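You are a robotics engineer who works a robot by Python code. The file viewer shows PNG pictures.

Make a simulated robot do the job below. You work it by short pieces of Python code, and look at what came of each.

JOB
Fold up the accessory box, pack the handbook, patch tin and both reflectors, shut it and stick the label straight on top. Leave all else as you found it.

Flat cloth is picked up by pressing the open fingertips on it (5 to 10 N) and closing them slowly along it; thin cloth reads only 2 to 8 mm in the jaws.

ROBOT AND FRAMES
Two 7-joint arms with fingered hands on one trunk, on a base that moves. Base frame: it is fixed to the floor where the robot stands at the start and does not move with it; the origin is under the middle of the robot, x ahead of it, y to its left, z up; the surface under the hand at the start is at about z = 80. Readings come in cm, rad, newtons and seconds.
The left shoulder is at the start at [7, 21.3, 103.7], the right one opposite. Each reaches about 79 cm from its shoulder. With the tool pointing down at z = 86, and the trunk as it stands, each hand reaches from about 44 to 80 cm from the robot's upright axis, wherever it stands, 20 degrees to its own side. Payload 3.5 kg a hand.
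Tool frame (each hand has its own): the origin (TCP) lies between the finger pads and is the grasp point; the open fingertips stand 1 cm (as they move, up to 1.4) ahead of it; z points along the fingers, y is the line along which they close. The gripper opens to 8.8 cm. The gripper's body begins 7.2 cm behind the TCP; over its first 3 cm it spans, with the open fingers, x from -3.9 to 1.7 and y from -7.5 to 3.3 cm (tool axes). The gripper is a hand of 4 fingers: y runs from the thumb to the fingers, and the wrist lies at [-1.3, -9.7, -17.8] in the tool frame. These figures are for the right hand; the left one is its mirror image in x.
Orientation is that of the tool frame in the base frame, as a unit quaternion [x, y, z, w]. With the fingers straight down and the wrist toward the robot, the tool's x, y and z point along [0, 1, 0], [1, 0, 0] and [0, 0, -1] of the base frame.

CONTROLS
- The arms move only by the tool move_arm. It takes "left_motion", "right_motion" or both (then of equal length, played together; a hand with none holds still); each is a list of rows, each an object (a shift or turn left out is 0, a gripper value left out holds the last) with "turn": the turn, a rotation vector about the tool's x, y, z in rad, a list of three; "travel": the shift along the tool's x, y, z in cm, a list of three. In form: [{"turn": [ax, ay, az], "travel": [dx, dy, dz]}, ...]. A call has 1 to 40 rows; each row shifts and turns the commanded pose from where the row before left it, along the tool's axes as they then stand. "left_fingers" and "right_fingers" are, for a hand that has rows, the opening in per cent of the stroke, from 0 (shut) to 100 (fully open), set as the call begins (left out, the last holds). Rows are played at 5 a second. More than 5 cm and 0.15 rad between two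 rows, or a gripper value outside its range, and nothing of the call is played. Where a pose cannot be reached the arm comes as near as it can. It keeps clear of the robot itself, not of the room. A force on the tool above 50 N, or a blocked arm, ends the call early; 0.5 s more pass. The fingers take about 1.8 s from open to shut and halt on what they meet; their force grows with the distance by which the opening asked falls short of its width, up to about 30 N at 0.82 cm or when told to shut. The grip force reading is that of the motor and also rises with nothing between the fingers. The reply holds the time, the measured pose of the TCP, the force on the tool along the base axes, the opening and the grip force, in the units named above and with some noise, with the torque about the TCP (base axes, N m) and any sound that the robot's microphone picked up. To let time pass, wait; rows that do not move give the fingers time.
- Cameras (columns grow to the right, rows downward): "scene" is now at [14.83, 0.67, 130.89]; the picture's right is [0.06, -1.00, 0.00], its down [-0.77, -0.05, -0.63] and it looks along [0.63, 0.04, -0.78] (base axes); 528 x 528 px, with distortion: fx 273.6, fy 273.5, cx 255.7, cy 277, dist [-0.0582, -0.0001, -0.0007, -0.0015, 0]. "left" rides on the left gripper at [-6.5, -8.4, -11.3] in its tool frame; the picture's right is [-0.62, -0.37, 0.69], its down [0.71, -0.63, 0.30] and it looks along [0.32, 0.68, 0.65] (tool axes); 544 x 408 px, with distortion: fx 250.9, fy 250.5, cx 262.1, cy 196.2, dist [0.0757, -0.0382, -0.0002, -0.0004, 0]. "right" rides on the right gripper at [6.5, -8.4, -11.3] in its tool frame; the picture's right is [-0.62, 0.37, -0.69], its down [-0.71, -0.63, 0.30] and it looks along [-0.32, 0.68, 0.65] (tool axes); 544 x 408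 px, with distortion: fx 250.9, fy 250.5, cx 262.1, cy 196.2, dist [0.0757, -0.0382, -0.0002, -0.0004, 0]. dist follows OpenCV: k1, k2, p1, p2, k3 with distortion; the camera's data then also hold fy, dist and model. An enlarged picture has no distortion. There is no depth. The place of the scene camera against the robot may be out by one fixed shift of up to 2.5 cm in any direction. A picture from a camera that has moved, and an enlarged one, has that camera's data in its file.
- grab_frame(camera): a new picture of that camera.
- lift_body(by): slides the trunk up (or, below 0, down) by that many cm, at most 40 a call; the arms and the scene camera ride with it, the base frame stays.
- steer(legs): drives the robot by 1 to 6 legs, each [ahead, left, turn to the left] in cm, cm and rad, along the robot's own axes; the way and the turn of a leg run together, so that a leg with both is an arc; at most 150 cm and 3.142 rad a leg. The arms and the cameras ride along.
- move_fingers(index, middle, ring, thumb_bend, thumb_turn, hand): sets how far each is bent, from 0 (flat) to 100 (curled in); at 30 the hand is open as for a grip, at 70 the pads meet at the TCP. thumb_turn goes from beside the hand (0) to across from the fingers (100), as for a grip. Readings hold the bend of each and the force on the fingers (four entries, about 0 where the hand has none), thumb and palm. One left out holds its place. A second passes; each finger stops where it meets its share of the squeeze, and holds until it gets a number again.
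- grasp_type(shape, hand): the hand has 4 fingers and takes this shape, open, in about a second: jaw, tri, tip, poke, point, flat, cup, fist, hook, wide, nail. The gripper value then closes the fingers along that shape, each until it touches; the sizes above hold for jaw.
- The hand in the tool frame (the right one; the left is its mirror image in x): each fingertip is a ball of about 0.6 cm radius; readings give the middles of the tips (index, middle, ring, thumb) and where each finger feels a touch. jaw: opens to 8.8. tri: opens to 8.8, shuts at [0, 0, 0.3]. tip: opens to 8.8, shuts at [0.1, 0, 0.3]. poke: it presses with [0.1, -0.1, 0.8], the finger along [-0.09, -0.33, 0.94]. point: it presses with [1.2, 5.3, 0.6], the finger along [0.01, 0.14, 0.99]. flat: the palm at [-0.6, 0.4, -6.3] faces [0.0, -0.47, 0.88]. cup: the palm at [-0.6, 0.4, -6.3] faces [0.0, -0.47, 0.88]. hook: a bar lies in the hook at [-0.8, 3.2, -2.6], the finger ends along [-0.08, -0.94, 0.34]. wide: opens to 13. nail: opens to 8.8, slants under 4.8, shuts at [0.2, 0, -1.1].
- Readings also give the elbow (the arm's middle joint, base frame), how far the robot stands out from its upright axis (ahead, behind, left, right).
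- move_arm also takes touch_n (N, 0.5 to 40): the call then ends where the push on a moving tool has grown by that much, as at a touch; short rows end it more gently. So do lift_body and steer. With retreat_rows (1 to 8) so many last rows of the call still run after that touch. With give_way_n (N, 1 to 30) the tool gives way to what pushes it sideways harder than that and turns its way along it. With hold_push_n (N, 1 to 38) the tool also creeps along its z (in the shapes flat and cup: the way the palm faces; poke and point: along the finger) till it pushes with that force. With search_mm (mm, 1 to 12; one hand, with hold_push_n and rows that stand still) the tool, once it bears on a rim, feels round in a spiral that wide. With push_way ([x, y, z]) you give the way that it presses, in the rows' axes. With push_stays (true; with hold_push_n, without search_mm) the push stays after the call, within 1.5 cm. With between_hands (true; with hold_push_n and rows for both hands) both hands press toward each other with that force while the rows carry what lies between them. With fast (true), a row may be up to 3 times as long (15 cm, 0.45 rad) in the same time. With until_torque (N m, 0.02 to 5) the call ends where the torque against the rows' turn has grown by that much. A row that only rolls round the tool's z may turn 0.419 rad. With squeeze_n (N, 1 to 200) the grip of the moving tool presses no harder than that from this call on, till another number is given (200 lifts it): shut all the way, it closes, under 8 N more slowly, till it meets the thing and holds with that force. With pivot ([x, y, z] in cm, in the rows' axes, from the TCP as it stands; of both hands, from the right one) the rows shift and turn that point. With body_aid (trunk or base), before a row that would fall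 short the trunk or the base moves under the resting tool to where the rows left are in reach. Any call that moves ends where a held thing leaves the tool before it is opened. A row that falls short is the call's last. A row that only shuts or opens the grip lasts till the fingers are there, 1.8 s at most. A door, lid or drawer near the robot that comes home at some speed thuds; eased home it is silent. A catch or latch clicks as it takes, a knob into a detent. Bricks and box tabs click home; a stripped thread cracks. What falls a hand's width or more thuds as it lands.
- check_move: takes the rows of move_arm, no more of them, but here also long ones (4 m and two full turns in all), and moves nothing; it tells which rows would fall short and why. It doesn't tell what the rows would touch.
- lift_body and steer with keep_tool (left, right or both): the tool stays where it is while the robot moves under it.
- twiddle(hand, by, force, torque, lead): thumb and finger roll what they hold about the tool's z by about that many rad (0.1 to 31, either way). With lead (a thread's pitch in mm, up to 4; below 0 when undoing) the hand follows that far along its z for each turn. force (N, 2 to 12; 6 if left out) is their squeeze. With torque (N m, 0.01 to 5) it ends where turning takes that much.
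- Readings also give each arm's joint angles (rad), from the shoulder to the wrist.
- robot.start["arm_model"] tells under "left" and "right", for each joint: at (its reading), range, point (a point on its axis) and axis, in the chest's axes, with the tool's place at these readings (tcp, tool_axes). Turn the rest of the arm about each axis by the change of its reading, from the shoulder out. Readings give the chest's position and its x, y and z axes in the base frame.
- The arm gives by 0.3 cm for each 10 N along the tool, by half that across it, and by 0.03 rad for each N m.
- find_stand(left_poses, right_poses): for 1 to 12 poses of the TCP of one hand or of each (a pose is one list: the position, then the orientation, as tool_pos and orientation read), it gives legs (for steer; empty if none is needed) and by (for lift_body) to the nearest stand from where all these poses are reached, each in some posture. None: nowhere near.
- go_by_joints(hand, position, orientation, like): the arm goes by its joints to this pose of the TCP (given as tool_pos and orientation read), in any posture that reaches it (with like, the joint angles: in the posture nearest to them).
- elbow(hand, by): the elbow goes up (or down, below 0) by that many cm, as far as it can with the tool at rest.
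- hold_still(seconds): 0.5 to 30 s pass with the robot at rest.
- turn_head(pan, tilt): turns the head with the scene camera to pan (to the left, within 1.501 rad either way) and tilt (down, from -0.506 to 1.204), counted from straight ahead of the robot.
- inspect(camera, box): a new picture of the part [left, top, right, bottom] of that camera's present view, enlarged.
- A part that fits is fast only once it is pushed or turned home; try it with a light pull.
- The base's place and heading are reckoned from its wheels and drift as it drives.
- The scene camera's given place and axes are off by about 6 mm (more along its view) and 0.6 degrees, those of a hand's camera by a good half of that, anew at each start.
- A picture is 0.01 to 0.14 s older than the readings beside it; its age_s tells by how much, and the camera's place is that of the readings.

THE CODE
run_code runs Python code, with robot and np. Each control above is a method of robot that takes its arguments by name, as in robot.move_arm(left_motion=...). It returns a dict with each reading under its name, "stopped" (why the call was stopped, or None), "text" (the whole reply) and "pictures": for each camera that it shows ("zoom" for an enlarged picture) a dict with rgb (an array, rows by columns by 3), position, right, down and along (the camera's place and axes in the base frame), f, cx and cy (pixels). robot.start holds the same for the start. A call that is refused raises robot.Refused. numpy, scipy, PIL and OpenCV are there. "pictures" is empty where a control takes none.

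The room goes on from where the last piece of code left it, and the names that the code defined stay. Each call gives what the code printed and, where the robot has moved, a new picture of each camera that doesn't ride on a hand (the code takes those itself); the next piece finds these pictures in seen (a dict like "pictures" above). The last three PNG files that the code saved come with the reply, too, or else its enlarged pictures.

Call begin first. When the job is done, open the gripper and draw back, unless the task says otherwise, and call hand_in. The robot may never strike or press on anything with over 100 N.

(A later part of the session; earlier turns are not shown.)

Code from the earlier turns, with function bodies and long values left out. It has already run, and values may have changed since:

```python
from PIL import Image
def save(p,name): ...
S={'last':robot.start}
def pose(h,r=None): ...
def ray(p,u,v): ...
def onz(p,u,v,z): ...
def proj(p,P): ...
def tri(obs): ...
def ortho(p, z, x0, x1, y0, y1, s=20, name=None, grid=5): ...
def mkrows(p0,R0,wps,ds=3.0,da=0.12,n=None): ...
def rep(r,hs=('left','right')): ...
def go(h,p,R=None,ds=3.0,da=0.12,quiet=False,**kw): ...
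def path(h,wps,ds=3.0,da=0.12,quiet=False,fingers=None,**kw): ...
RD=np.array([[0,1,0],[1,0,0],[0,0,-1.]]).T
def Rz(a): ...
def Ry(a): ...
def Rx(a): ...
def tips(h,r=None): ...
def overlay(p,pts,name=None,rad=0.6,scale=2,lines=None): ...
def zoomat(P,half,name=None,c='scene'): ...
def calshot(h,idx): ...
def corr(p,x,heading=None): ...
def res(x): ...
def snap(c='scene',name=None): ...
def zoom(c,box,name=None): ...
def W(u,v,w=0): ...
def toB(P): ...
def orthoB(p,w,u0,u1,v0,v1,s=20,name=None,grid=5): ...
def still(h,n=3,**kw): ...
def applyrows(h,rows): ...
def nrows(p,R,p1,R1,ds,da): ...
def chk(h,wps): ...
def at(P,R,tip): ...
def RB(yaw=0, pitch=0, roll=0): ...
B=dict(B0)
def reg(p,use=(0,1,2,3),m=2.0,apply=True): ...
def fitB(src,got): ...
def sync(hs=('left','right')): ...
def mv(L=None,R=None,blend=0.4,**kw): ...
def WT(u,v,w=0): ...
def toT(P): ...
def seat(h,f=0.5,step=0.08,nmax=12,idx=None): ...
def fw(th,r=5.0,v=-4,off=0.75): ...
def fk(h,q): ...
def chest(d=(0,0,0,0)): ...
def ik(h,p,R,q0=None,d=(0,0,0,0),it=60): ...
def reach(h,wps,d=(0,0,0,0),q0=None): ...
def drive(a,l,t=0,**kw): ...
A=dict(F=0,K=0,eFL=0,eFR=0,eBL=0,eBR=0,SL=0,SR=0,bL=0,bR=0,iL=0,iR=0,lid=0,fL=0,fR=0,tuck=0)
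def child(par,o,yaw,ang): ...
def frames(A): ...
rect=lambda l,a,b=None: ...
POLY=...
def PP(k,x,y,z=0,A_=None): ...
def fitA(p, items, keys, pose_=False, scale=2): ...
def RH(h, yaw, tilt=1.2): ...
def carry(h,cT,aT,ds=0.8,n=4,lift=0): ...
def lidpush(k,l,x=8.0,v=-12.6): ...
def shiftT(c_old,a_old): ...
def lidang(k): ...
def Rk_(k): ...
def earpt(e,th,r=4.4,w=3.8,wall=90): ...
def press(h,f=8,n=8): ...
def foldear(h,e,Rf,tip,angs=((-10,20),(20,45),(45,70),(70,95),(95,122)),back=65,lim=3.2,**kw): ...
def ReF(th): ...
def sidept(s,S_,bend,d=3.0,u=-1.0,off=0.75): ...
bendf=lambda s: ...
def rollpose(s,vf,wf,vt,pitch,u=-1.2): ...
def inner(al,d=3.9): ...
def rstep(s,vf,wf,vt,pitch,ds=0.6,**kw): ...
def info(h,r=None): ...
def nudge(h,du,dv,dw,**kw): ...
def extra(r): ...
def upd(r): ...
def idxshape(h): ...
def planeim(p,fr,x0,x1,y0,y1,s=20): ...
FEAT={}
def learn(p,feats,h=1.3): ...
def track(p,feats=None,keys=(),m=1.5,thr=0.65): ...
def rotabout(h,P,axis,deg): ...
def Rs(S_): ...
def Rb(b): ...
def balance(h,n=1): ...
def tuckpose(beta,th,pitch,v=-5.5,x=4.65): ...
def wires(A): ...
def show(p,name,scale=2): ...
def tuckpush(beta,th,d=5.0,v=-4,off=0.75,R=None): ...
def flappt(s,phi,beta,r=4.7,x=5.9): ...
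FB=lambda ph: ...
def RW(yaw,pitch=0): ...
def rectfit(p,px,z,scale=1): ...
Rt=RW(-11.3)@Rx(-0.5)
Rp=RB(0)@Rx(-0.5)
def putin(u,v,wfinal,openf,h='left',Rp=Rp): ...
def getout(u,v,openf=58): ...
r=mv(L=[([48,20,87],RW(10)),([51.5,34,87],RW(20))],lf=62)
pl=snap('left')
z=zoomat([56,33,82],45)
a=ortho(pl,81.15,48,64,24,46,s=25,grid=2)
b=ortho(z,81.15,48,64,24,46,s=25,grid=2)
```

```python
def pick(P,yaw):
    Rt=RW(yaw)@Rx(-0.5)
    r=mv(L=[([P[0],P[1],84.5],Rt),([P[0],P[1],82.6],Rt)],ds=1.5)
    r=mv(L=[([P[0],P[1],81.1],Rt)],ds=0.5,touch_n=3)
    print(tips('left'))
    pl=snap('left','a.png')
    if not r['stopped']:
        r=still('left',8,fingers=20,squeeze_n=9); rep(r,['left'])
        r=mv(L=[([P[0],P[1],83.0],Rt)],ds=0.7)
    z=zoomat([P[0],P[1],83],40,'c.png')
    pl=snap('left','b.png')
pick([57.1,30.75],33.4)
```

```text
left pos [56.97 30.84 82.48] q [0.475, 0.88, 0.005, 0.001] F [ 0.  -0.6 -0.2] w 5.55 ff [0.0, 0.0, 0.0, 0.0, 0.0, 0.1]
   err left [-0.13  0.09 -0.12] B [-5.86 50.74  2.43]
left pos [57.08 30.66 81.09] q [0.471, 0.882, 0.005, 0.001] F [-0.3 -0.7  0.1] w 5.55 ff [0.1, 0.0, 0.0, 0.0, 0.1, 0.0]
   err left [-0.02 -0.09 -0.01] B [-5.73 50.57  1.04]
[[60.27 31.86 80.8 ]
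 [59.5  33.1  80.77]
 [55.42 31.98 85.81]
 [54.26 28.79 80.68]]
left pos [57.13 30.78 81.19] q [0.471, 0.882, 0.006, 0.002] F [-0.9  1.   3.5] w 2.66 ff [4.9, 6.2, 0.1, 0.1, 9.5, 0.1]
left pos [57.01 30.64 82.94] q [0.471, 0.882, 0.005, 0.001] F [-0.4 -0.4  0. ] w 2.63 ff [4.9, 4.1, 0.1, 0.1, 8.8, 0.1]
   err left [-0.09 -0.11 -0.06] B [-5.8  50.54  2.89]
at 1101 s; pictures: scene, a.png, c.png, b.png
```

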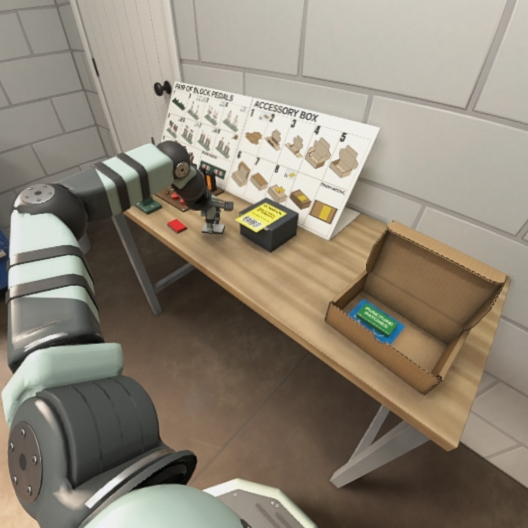

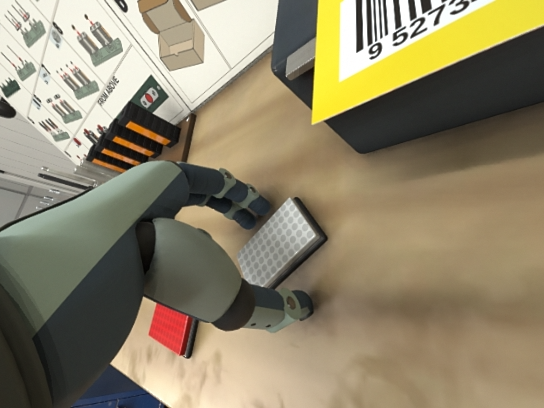

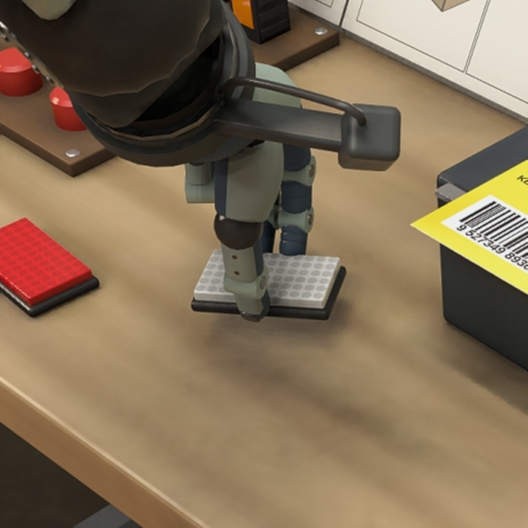

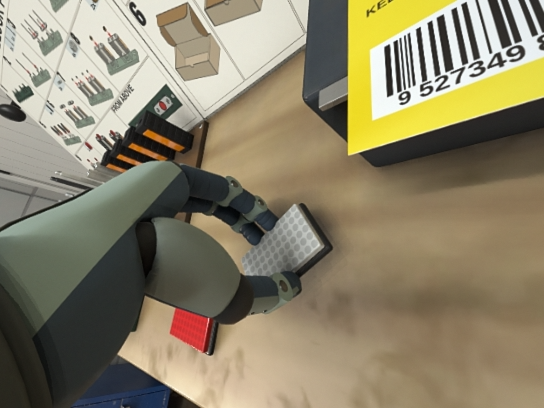

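```python
r=mv(L=[([53,31,85],RW(25)@Rx(-0.5)),([50,25,88],RW(10)@Rx(-0.5)),([50,8,89.8],Rp)],ds=2)
r=upd(robot.turn_head(pan=0.15,tilt=0.85))
r=putin(0.4,-5.2,1.4,55)
pl=snap('left','b.png')
if r is not None and r['stopped'] and toB(pose('left')[0])[2]<1.8: getout(0.4,-5.2,55)
```

```text
left pos [50.18  7.99 89.9 ] q [0.749, 0.663, 0.003, 0.003] F [0.1 0.5 0.4] w 2.52 ff [4.9, 4.2, 0.2, 0.0, 8.8, 0.0]
   err left [ 0.18 -0.01  0.1 ] B [-9.76 27.22  9.85]
every row is in reach
left fingertips at the last pose, as now bent (base frame): [[57.9, -26.4, 82.1], [58.1, -24.9, 82.2], [56.1, -23.4, 87.9], [54.1, -25.3, 82.2]]
left pos [ 56.45 -25.59  82.45] q [0.749, 0.663, 0.003, 0.002] F [0.  0.1 0.9] w 2.35 ff [4.9, 4.1, 0.0, 0.0, 9.2, 0.0]
   err left [ 0.22 -0.15  0.1 ] B [ 0.64 -5.32  2.4 ]
left pos [ 56.42 -25.44  81.59] q [0.749, 0.663, 0.003, 0.002] F [0.6 0.1 0.2] w 2.49 ff [4.8, 4.6, 0.0, 0.1, 9.1, 0.0]
STOPPED stopped in row 5 (left hand): the force on the tool changed by as much as was asked; the commanded pose now lies on the row's line, as far along as the tool got
   err left [0. 0. 0.] B [ 0.59 -5.17  1.54]
stopped stopped in row 5 (left hand): the force on the tool changed by as much as was asked; the commanded pose now lies on the row's line, as far along as the tool got
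left pos [47.91 -1.03 89.84] q [0.751, 0.66, 0.002, 0.004] F [-0.1  0.8  0.2] w 4.87 ff [0.1, 0.0, 0.0, 0.0, 0.0, 0.1]
   err left [ 0.11 -0.03 -0.21] B [-10.89  17.99   9.79]
F 5.9 0 0.54 0.0 0.0 | F 0.3 10.4 0.96 0.05 0.0 | F 0.3 -10.4 0.98 0.05 0.0 | F 6.3 10.4 0.96 0.0 0.0 | F 6.3 -10.4 0.97 0.0 0.0 | 
{} {'c': array([ 56.49, -20.23,  80.05]), 'a': np.float64(-7.139432275573437)} res 0.02
{'c': array([ 56.49, -20.23,  80.05]), 'a': np.float64(-7.139432275573437)}
at 1123 s; pictures: scene, b.png, a.png
```

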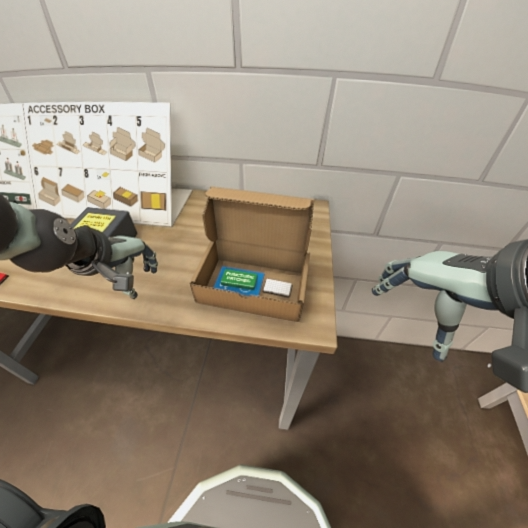

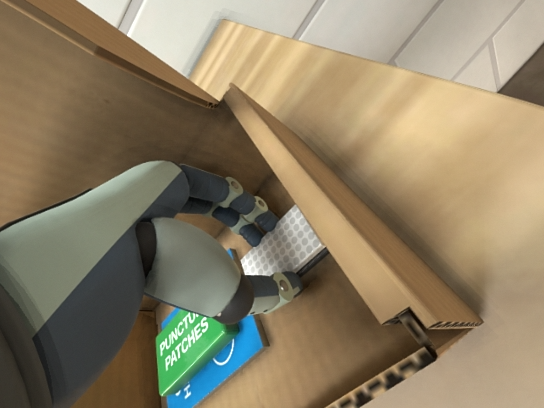

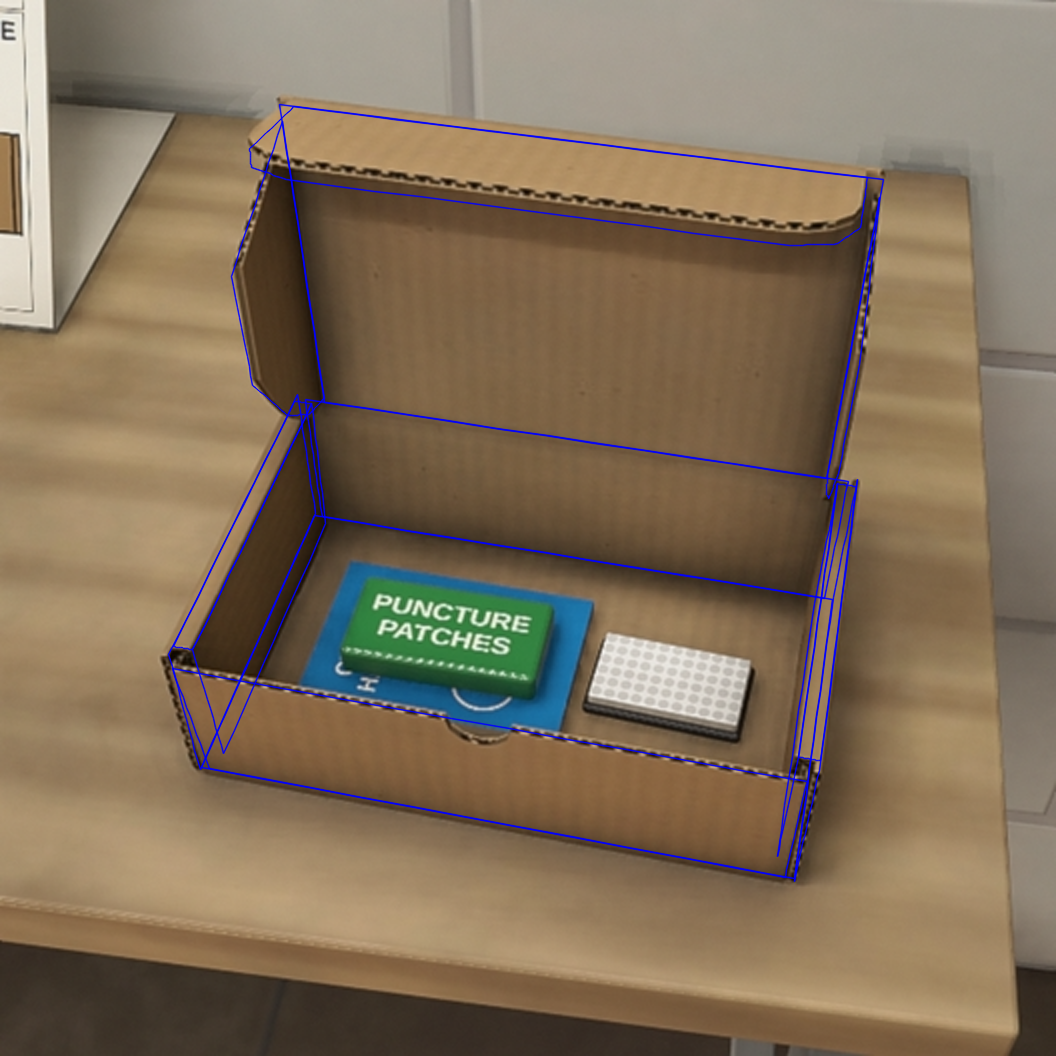

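```python
r=upd(robot.turn_head(pan=0.8,tilt=0.8))
r=mv(L=[([49,20,89],RW(-8.5)),([51.5,43,86.5],RW(-8.5))],lf=62)
pl=snap('left','a.png')
z=zoomat([53,42,82],40)
a=ortho(pl,81.15,46,62,32,52,s=25,grid=2); b=ortho(z,81.15,46,62,32,52,s=25,grid=2)
Image.fromarray(np.hstack([a,b])).save('b.png'); save(z,'c.png')
```

```text
left pos [51.5  42.94 86.21] q [0.758, 0.653, -0.001, 0.002] F [-1.   0.  -0.5] w 5.41 ff [0.1, 0.1, 0.1, 0.0, 0.1, 0.1]
   err left [ 0.   -0.06 -0.29] B [-12.8   62.06   6.16]
at 1128 s; pictures: scene, a.png, b.png, c.png
```

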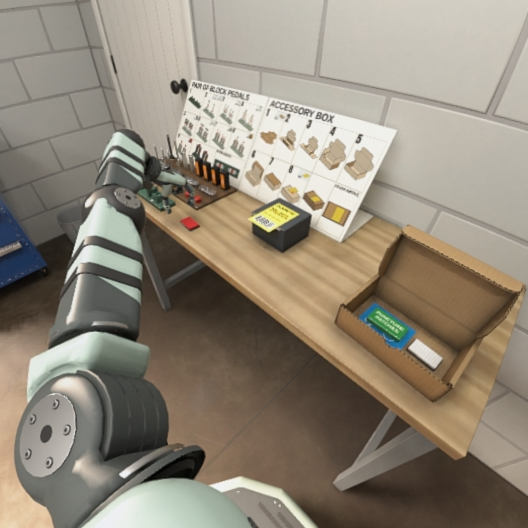

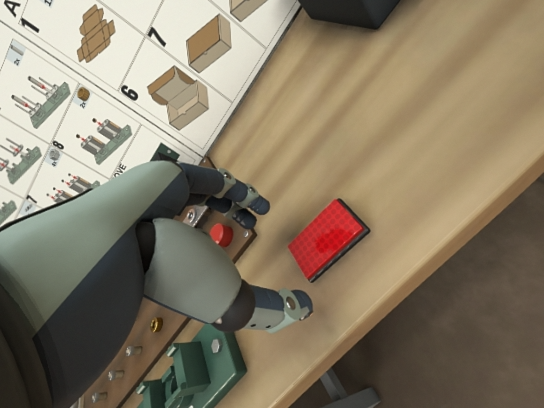

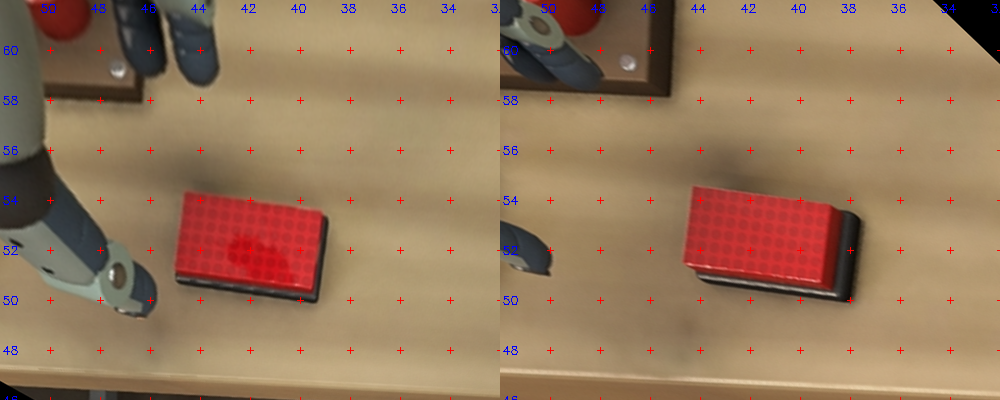

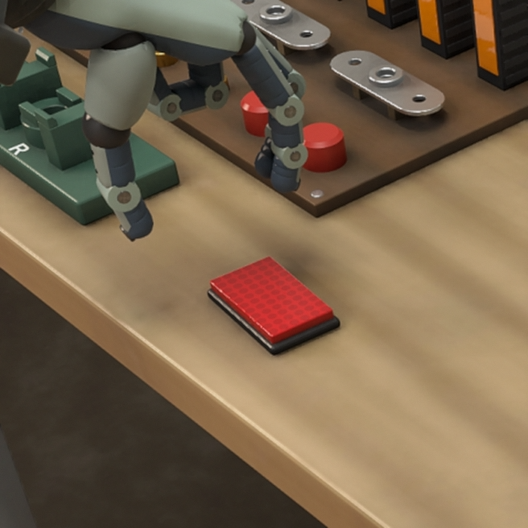

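```python
pick([52.4,41.9],-8.2)
```

```text
left pos [52.37 42.04 82.35] q [0.757, 0.653, 0.002, 0.005] F [-0.3 -0.8 -0.2] w 5.41 ff [0.1, 0.1, 0.0, 0.0, 0.0, 0.0]
   err left [-0.03  0.14 -0.25] B [-11.83  61.27   2.3 ]
left pos [52.25 42.   80.98] q [0.755, 0.656, 0.003, 0.005] F [-0.5  0.8 -0.2] w 5.41 ff [0.0, 0.0, 0.0, 0.1, 0.4, 0.0]
   err left [-0.15  0.1  -0.12] B [-11.94  61.22   0.93]
[[55.37 40.68 80.81]
 [55.53 42.15 80.8 ]
 [51.88 44.11 85.64]
 [48.91 42.57 80.63]]
left pos [52.21 41.92 81.14] q [0.754, 0.657, 0.003, 0.006] F [ 0.7 -0.5  3.6] w 2.8 ff [2.6, 2.5, 0.0, 0.0, 4.5, 0.0]
left pos [52.35 41.89 83.07] q [0.755, 0.656, 0.001, 0.001] F [-0.1  0.1  0.6] w 2.57 ff [4.6, 4.6, 0.0, 0.0, 8.7, 0.0]
   err left [-0.05 -0.01  0.07] B [-11.83  61.12   3.02]
at 1134 s; pictures: scene, a.png, c.png, b.png
```

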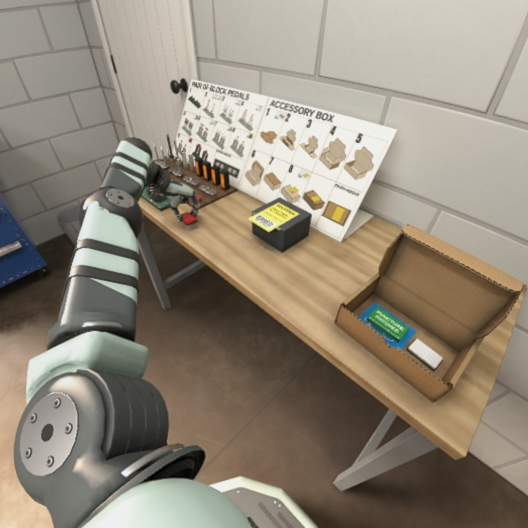

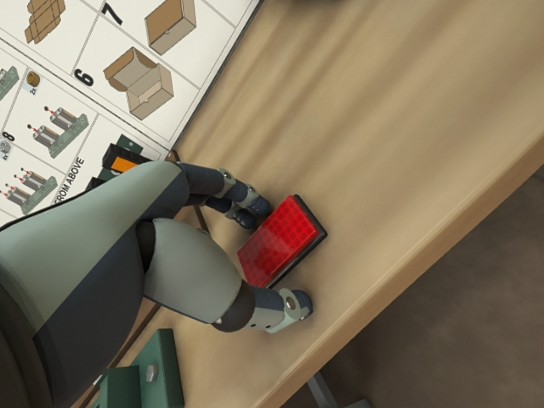

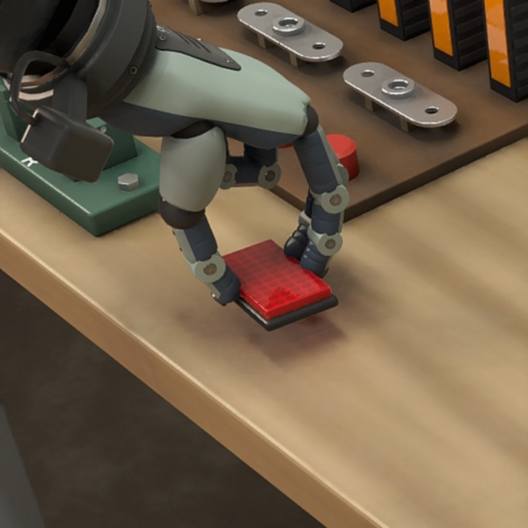

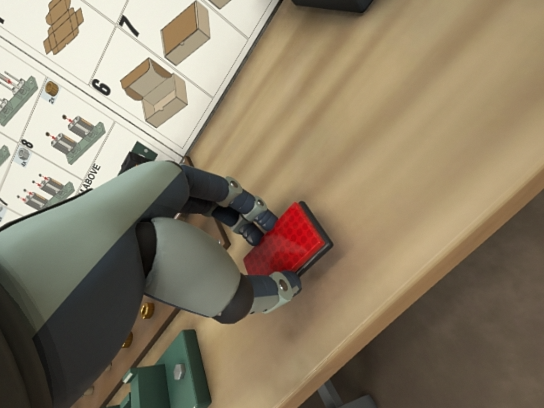

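```python
r=mv(L=[([51,38,86],RW(-8)@Rx(-0.5)),([50,25,88.5],Rp),([50,8,89.8],Rp)],ds=2)
r=upd(robot.turn_head(pan=0.15,tilt=0.85))
r=putin(0.4,-5.15,2.6,55)
pl=snap('left','b.png')
if r is not None and r['stopped'] and toB(pose('left')[0])[2]<3.0: getout(0.4,-5.2,55)
```

```text
left pos [50.    7.88 89.69] q [0.752, 0.659, 0.002, 0.004] F [0.9 0.  0.6] w 2.42 ff [5.0, 4.1, 0.0, 0.0, 8.8, 0.0]
   err left [ 0.   -0.12 -0.11] B [-9.93 27.09  9.64]
every row is in reach
left fingertips at the last pose, as now bent (base frame): [[58.0, -26.4, 83.0], [58.3, -24.9, 83.1], [56.3, -23.3, 88.9], [54.2, -25.2, 83.1]]
left pos [ 56.57 -25.65  83.53] q [0.748, 0.663, 0.003, 0.003] F [ 0.3 -0.6 -0.6] w 2.52 ff [6.1, 4.1, 0.0, 0.1, 9.8, 0.0]
   err left [ 0.32 -0.26 -0.02] B [ 0.75 -5.37  3.48]
left pos [ 56.47 -25.55  82.51] q [0.749, 0.662, 0.003, 0.002] F [-0.6  0.2  0.6] w 2.5 ff [5.6, 5.4, 0.0, 0.0, 10.1, 0.1]
STOPPED stopped in row 5 (left hand): the force on the tool changed by as much as was asked; the commanded pose now lies on the row's line, as far along as the tool got
   err left [0. 0. 0.] B [ 0.64 -5.28  2.46]
stopped stopped in row 5 (left hand): the force on the tool changed by as much as was asked; the commanded pose now lies on the row's line, as far along as the tool got
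left pos [47.81 -0.86 90.04] q [0.751, 0.66, 0.003, 0.003] F [ 0.7 -0.8  0.1] w 4.96 ff [0.1, 0.0, 0.1, 0.1, 0.0, 0.0]
   err left [-0.    0.14 -0.01] B [-11.02  18.14   9.99]
F 5.9 0 0.56 0.0 0.0 | F 0.3 10.4 0.96 0.05 0.0 | F 0.3 -10.4 0.98 0.05 0.0 | F 6.3 10.4 0.96 0.0 0.0 | F 6.3 -10.4 0.97 0.0 0.0 | 
{} {'c': array([ 56.51, -20.23,  80.05]), 'a': np.float64(-7.134812286021524)} res 0.02
{'c': array([ 56.51, -20.23,  80.05]), 'a': np.float64(-7.134812286021524)}
at 1156 s; pictures: scene, b.png, a.png
```

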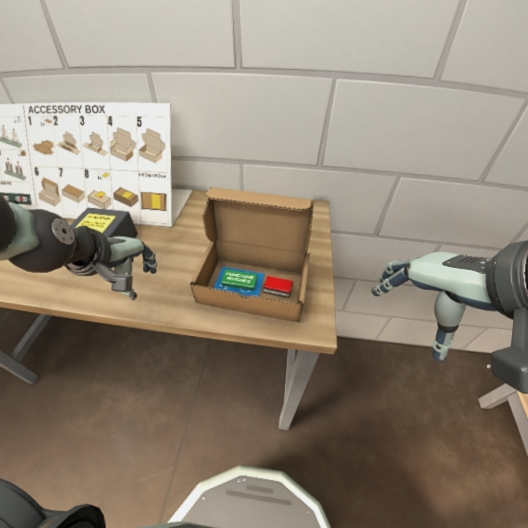

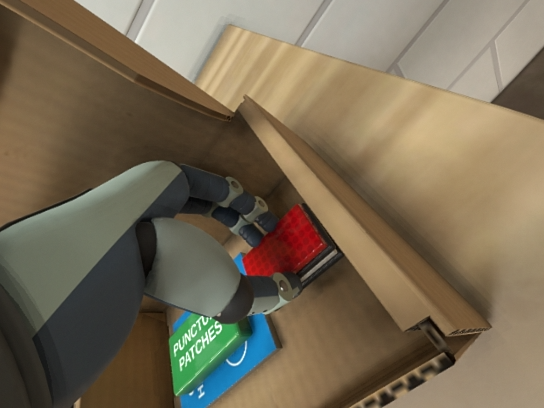

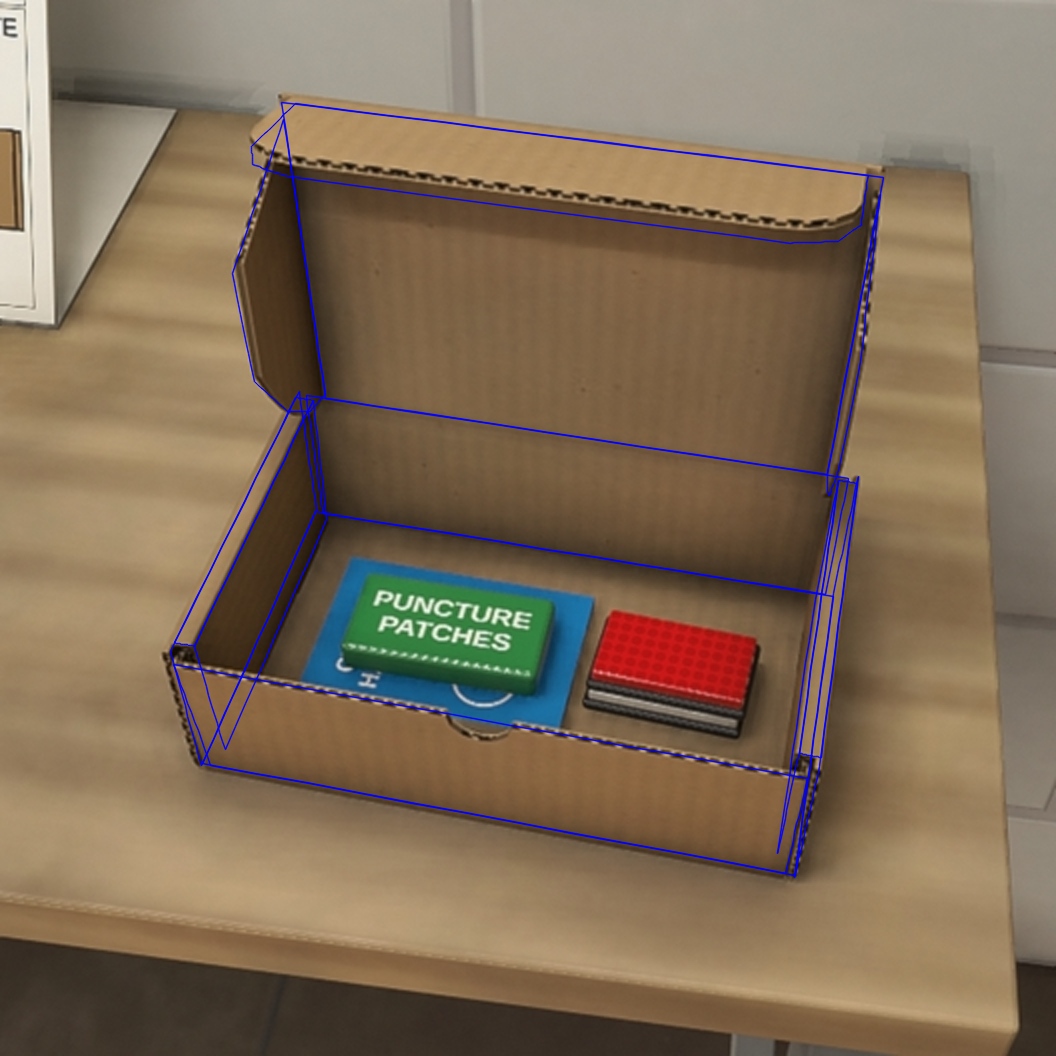

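```python
r=S['last']; print(r['right_fingertips'],r['right_shape'],r['trunk travel left (down, up)'])
print(chk('left',[(W(0,22,14),RB(-60)),(W(9,18,10),RB(-90)),(W(9,2,9),RB(-90)),(W(7.8,2,5.3),RB(-90))]))
FT=np.array([-0.9,5,0.3])
wr=[(W(-8,-3,24),RB(0)),at(W(8.5,-1,22.5),RB(0,-10),FT),at(W(8,-1,17.5),RB(0,-10),FT),at(W(4,-1,13),RB(0,0),FT),at(W(1.5,-1,9.8),RB(0,13),FT),at(W(-1,-1,7.3),RB(0,10),FT)]
print(chk('right',wr))
```

```text
[[0.5, 4.9, 0.23], [-0.88, 4.95, 0.32], [-2.32, 4.99, 0.08], [0.03, -5.1, 0.12]] jaw [-56.8, 27.2]
left hand would fall short: row 2, 3 (row 2: the arm would meet the robot's body; short by 1.1 cm and 0.052 rad; another posture of the arm reaches the last pose; with body_aid the robot looks for a place from which the rows are in reach)
left fingertips at the last pose, as now bent (base frame): [[63.4, -22.1, 85.1], [64.9, -22.2, 85.1], [66.7, -18.9, 90.0], [64.9, -16.1, 85.1]]
right hand would fall short: row 2, 3 (row 2: the arm would meet the robot's body; short by 4.7 cm and 0.07 rad; another posture of the arm reaches the last pose; with body_aid the robot looks for a place from which the rows are in reach)
right fingertips at the last pose, as now bent (base frame): [[55.6, -19.6, 87.4], [55.5, -21.0, 87.3], [55.3, -22.4, 87.6], [45.7, -18.9, 85.7]]
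at 1156 s; pictures: scene
```

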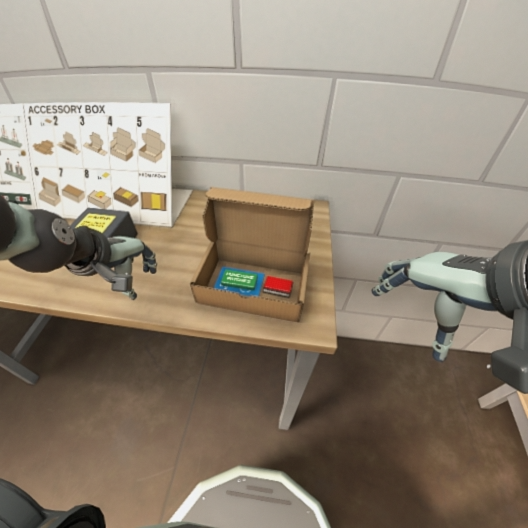

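```python
r=upd(robot.lift_body(by=9)); sync()
drive(0.5,10)
r=upd(robot.turn_head(pan=-0.05,tilt=0.9))
upd(robot.grasp_type(shape='jaw',hand='left'))
p=zoomat(W(0,0,8),90); track(p,thr=0.7); show(p,'a.png')
print(chk('left',[(W(0,22,14),RB(-60)),(W(9,18,10),RB(-90)),(W(9,2,9),RB(-90)),(W(7.8,2,5.3),RB(-90))]))
wr=[(W(-8,-3,24),RB(0)),at(W(8.5,-1,22.5),RB(0,-10),FT),at(W(8,-1,17.5),RB(0,-10),FT),at(W(4,-1,13),RB(0,0),FT),at(W(1.5,-1,9.8),RB(0,13),FT),at(W(-1,-1,7.3),RB(0,10),FT)]
print(chk('right',wr))
```

```text
base [3.85, -14.27, -0.051] None
F 5.9 0 0.78 -0.1 0.15 | F 0.3 10.4 0.96 -0.1 0.2 | F 0.3 -10.4 0.98 -0.1 0.2 | F 6.3 10.4 0.67 -0.05 0.1 | F 6.3 -10.4 0.85 -0.05 0.05 | 
{} {'c': array([ 56.44, -20.38,  80.05]), 'a': np.float64(-7.181426045796093)} res 0.09
every row is in reach
left fingertips at the last pose, as now bent (base frame): [[63.3, -24.2, 85.1], [64.7, -24.5, 85.0], [66.0, -24.7, 85.4], [65.0, -14.5, 85.2]]
every row is in reach
right fingertips at the last pose, as now bent (base frame): [[55.3, -19.8, 87.5], [55.3, -21.2, 87.4], [55.0, -22.6, 87.7], [45.5, -19.1, 85.9]]
at 1163 s; pictures: scene, a.png
```

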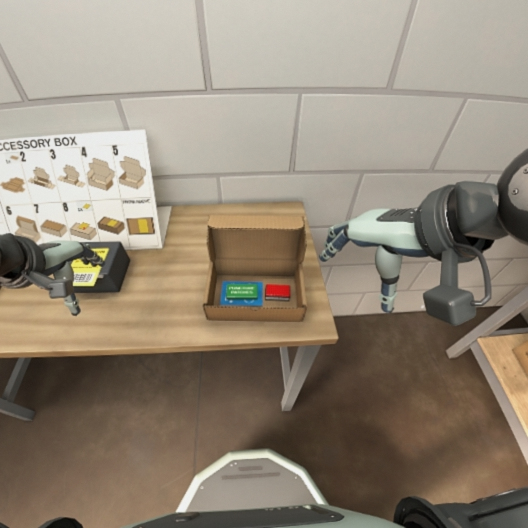

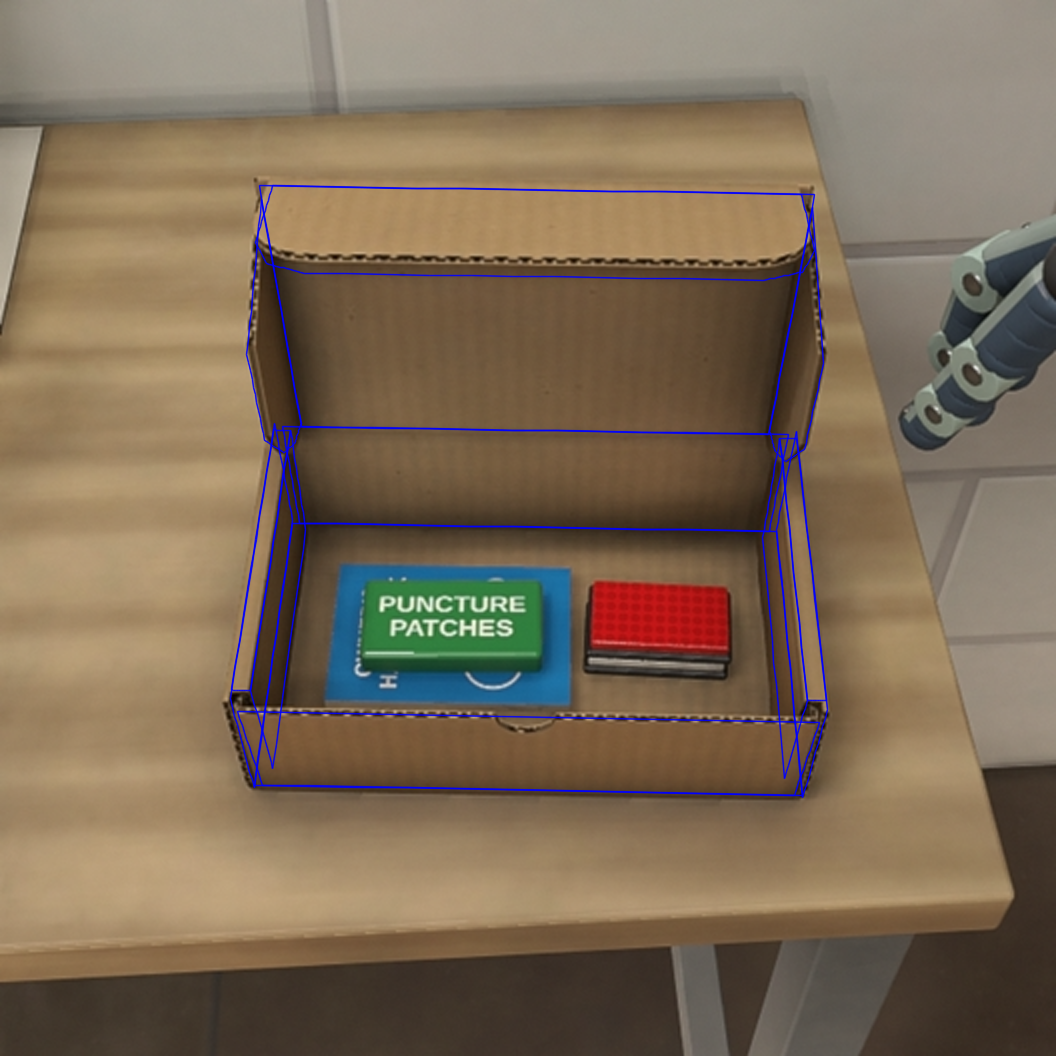

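```python
FEAT0=dict(FEAT); learn(p,[k for k in FEAT0])
za=zoomat(W(4,9.8,8),24); zb=zoomat(W(4,-9.8,8),24)
Image.fromarray(np.hstack([za['rgb'],zb['rgb']]).astype(np.uint8)).save('a.png')
print(POLY['fL'],POLY['tuck'])
r=mv(L=[(W(-2,22,14),RB(-70,20))],lf=100,squeeze_n=30)
r=mv(R=[(W(-8,-3,26),RB(0)),at(W(9.0,-1,23.5),RB(0,-8),FT)],rf=100,squeeze_n=30)
print([toB(t) for t in tips('right')])
pl=snap('left'); show(pl,'b.png')
```

```text
[[  0.   -0.2]
 [  1.6  -0.8]
 [  3.4  -2.4]
 [  5.6  -5.8]
 [  5.6 -10.4]
 [  0.  -12.4]] [[ 0.   -9.27]
 [ 4.   -9.27]
 [ 5.4  -8.7 ]
 [ 5.95 -7.4 ]
 [ 5.95  7.4 ]
 [ 5.4   8.7 ]
 [ 4.    9.27]
 [ 0.    9.27]]
left pos [57.06  1.55 93.92] q [0.978, 0.109, 0.021, 0.174] F [-0.4  0.4 -1.3] w 8.06 ff [0.1, 0.0, 0.1, 0.1, 0.0, 0.0]
   err left [-0.14 -0.15 -0.13] B [-2.13 21.83 13.87]
right pos [ 60.33 -20.88 104.73] q [0.75, 0.658, -0.047, -0.049] F [ 0.5 -0.4 -0.2] w 8.78 ff [0.1, 0.0, 0.0, 0.1, 0.0, 0.0]
   err right [-0.15  0.11  0.19] B [ 3.92 -0.01 24.68]
[array([ 8.75,  0.46, 23.79]), array([ 8.78, -0.92, 23.7 ]), array([ 8.85, -2.36, 23.94]), array([-1.15,  0.05, 25.25])]
at 1172 s; pictures: scene, a.png, b.png
```

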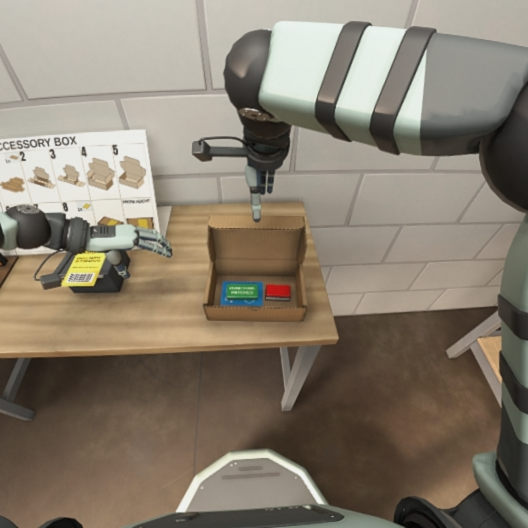

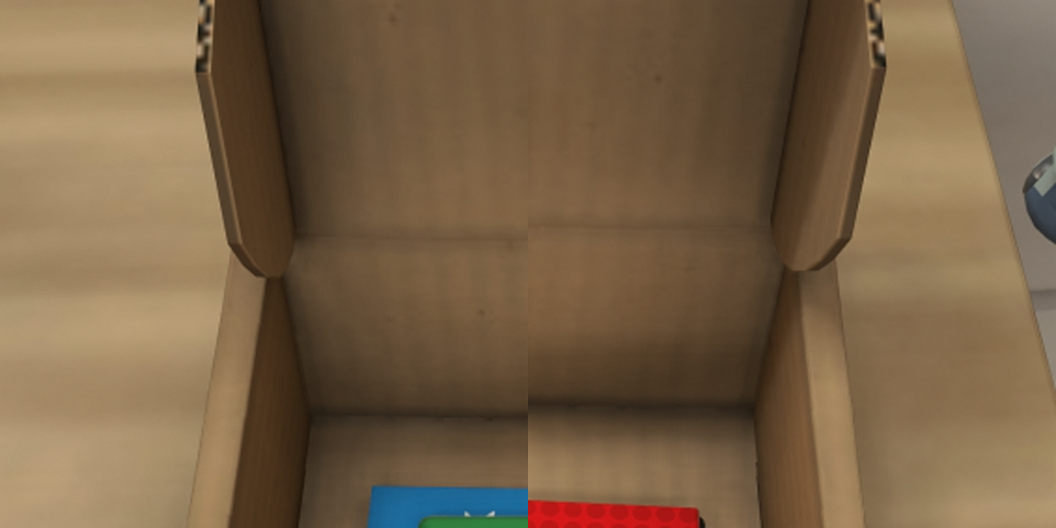

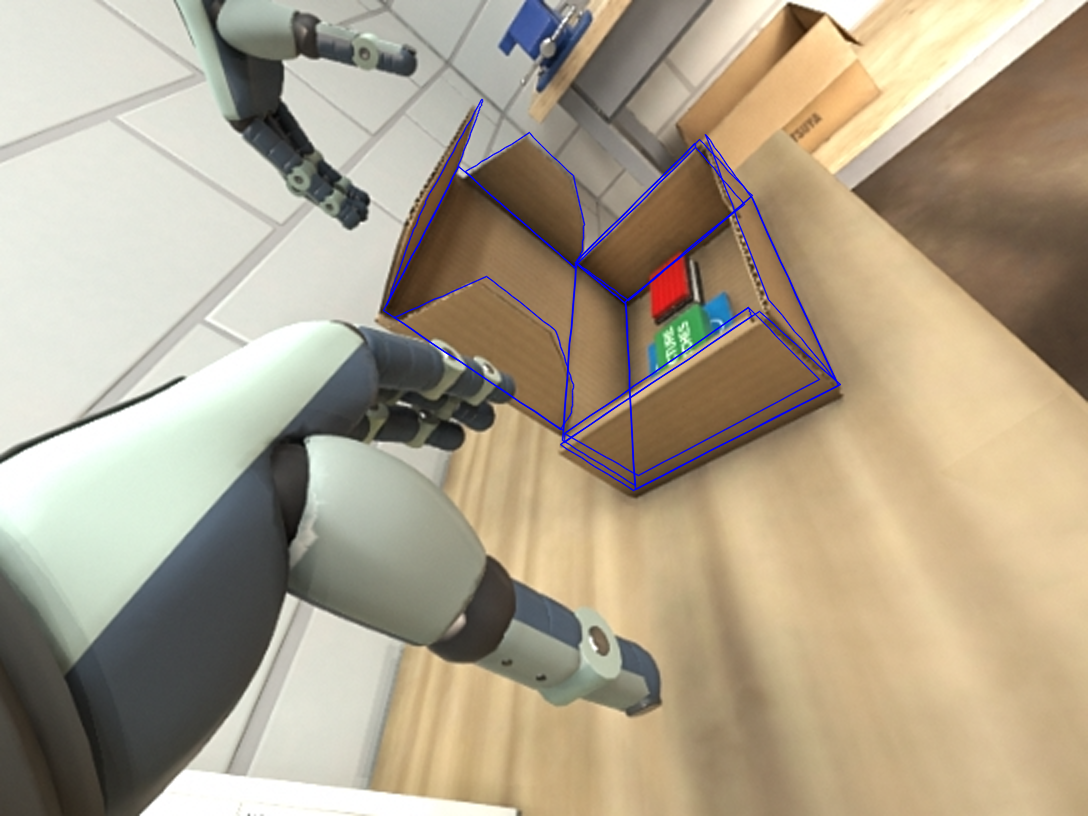

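```python
def lidpt(e,r,v=0,off=0.75):
    e=np.radians(e); return W(6.68-r*np.cos(e)+off*np.sin(e),v,6.6+r*np.sin(e)+off*np.cos(e))
def look(name='a.png',e=None):
    if e is not None: A['lid']=90-e
    p=zoomat(W(0,0,8),80); track(p,thr=0.7); show(p,name); return p
VF=-0.9
r=mv(R=[at(W(8.8,VF,17.3),RB(0,-8),FT)],ds=1.5)
r=mv(R=[at(lidpt(e,rr,VF),RB(0,pp),FT) for e,rr,pp in ((88,10.7,-8),(78,10.5,-8),(68,10.3,-6),(58,10,-4))],ds=0.6,touch_n=5)
p=look('a.png',58)
pl=snap('left'); show(pl,'b.png')
```

```text
right pos [ 60.33 -20.81  98.31] q [0.746, 0.662, -0.046, -0.052] F [-1.   0.4  0.6] w 8.78 ff [0.1, 0.0, 0.0, 0.1, 0.4, 0.0]
   err right [ 0.03  0.06 -0.03] B [ 3.91  0.06 18.26]
right pos [ 53.54 -19.96  96.08] q [0.749, 0.661, -0.026, -0.026] F [0.7 0.1 0.8] w 8.72 ff [1.4, 0.0, 0.1, 0.0, 0.4, 0.1]
   err right [ 0.03  0.05 -0.1 ] B [-2.93  0.05 16.03]
F 5.9 0 0.2 0.05 -0.2 | F 0.3 10.4 0.43 0.25 1.2 | F 0.3 -10.4 0.65 1.3 0.15 | F 6.3 10.4 0.46 0.35 -1.5 | F 6.3 -10.4 0.55 0.85 1.05 |
at 1179 s; pictures: scene, a.png, b.png
```

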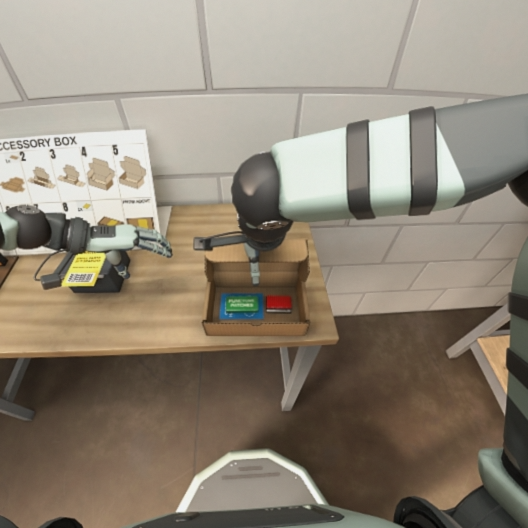

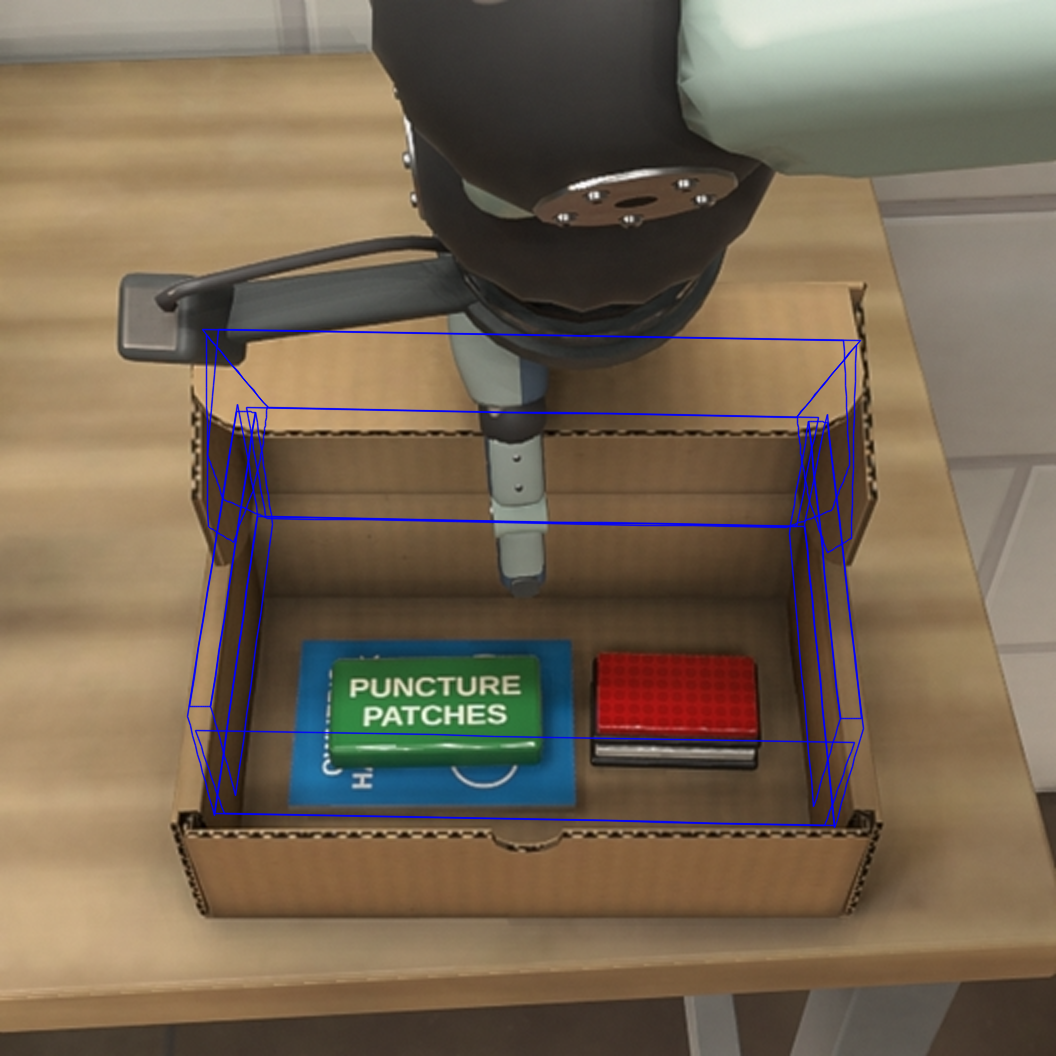

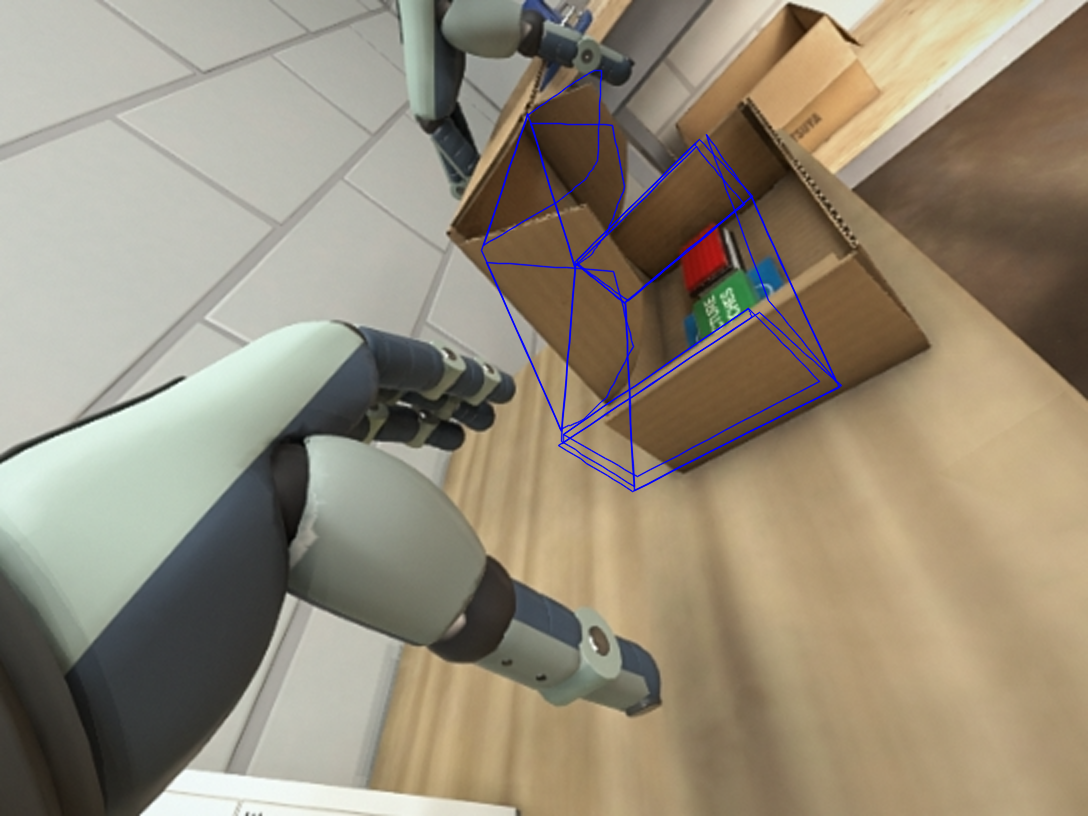

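```python
B0=dict(c=B['c'].copy(),a=B['a'])
B['c']=W(-4.2,0,0); B['a']+=1.0; A['lid']=10
p=look('a.png'); p=look('a.png')
print([toB(t) for t in tips('right')])
pl=snap('left'); show(pl,'b.png')
for roll in (0,-20,20):
    Rf=Rz(B['a'])@Ry(roll)@Rz(-103)@RD
    print(roll,Rf[:,2],chk('left',[(W(-10,18,12),Rf),(W(-11,1,6),Rf),(W(-9.5,0,4),Rf),(W(-4,0,4),Rf)]))
```

```text
F 5.9 0 0.86 1.2 0.15 | F 0.3 10.4 0.73 1.25 -0.1 | F 0.3 -10.4 0.99 1.05 0.35 | F 6.3 10.4 0.87 1.3 -0.15 | F 6.3 -10.4 0.97 1.05 0.35 | 
{} {'c': array([ 52.75, -20.02,  80.05]), 'a': np.float64(-5.916100097392613)} res 0.05
F 5.9 0 0.9 0.05 0.0 | F 0.3 10.4 0.74 -0.1 0.3 | F 0.3 -10.4 0.99 -0.05 0.0 | F 6.3 10.4 0.87 0.1 -0.05 | F 6.3 -10.4 0.97 0.05 0.0 | 
{} {'c': array([ 52.74, -20.07,  80.05]), 'a': np.float64(-5.940770273359977)} res 0.24
[array([ 5.66,  0.59, 15.44]), array([ 5.68, -0.79, 15.35]), array([ 5.7 , -2.23, 15.59]), array([-4.31,  0.33, 16.28])]
0 [ 0.  0. -1.] every row is in reach
left fingertips at the last pose, as now bent (base frame): [[46.7, -24.1, 83.9], [48.1, -24.7, 83.7], [49.3, -25.1, 84.1], [50.4, -14.9, 84.0]]
-20 [ 0.34 -0.04 -0.94] every row is in reach
left fingertips at the last pose, as now bent (base frame): [[46.9, -24.2, 83.3], [48.2, -24.7, 83.7], [49.2, -25.1, 84.5], [50.4, -14.9, 84.4]]
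20 [-0.34  0.04 -0.94] every row is in reach
left fingertips at the last pose, as now bent (base frame): [[46.7, -24.1, 84.4], [48.0, -24.7, 83.7], [49.2, -25.1, 83.7], [50.3, -14.9, 83.6]]
at 1184 s; pictures: scene, a.png, b.png
```

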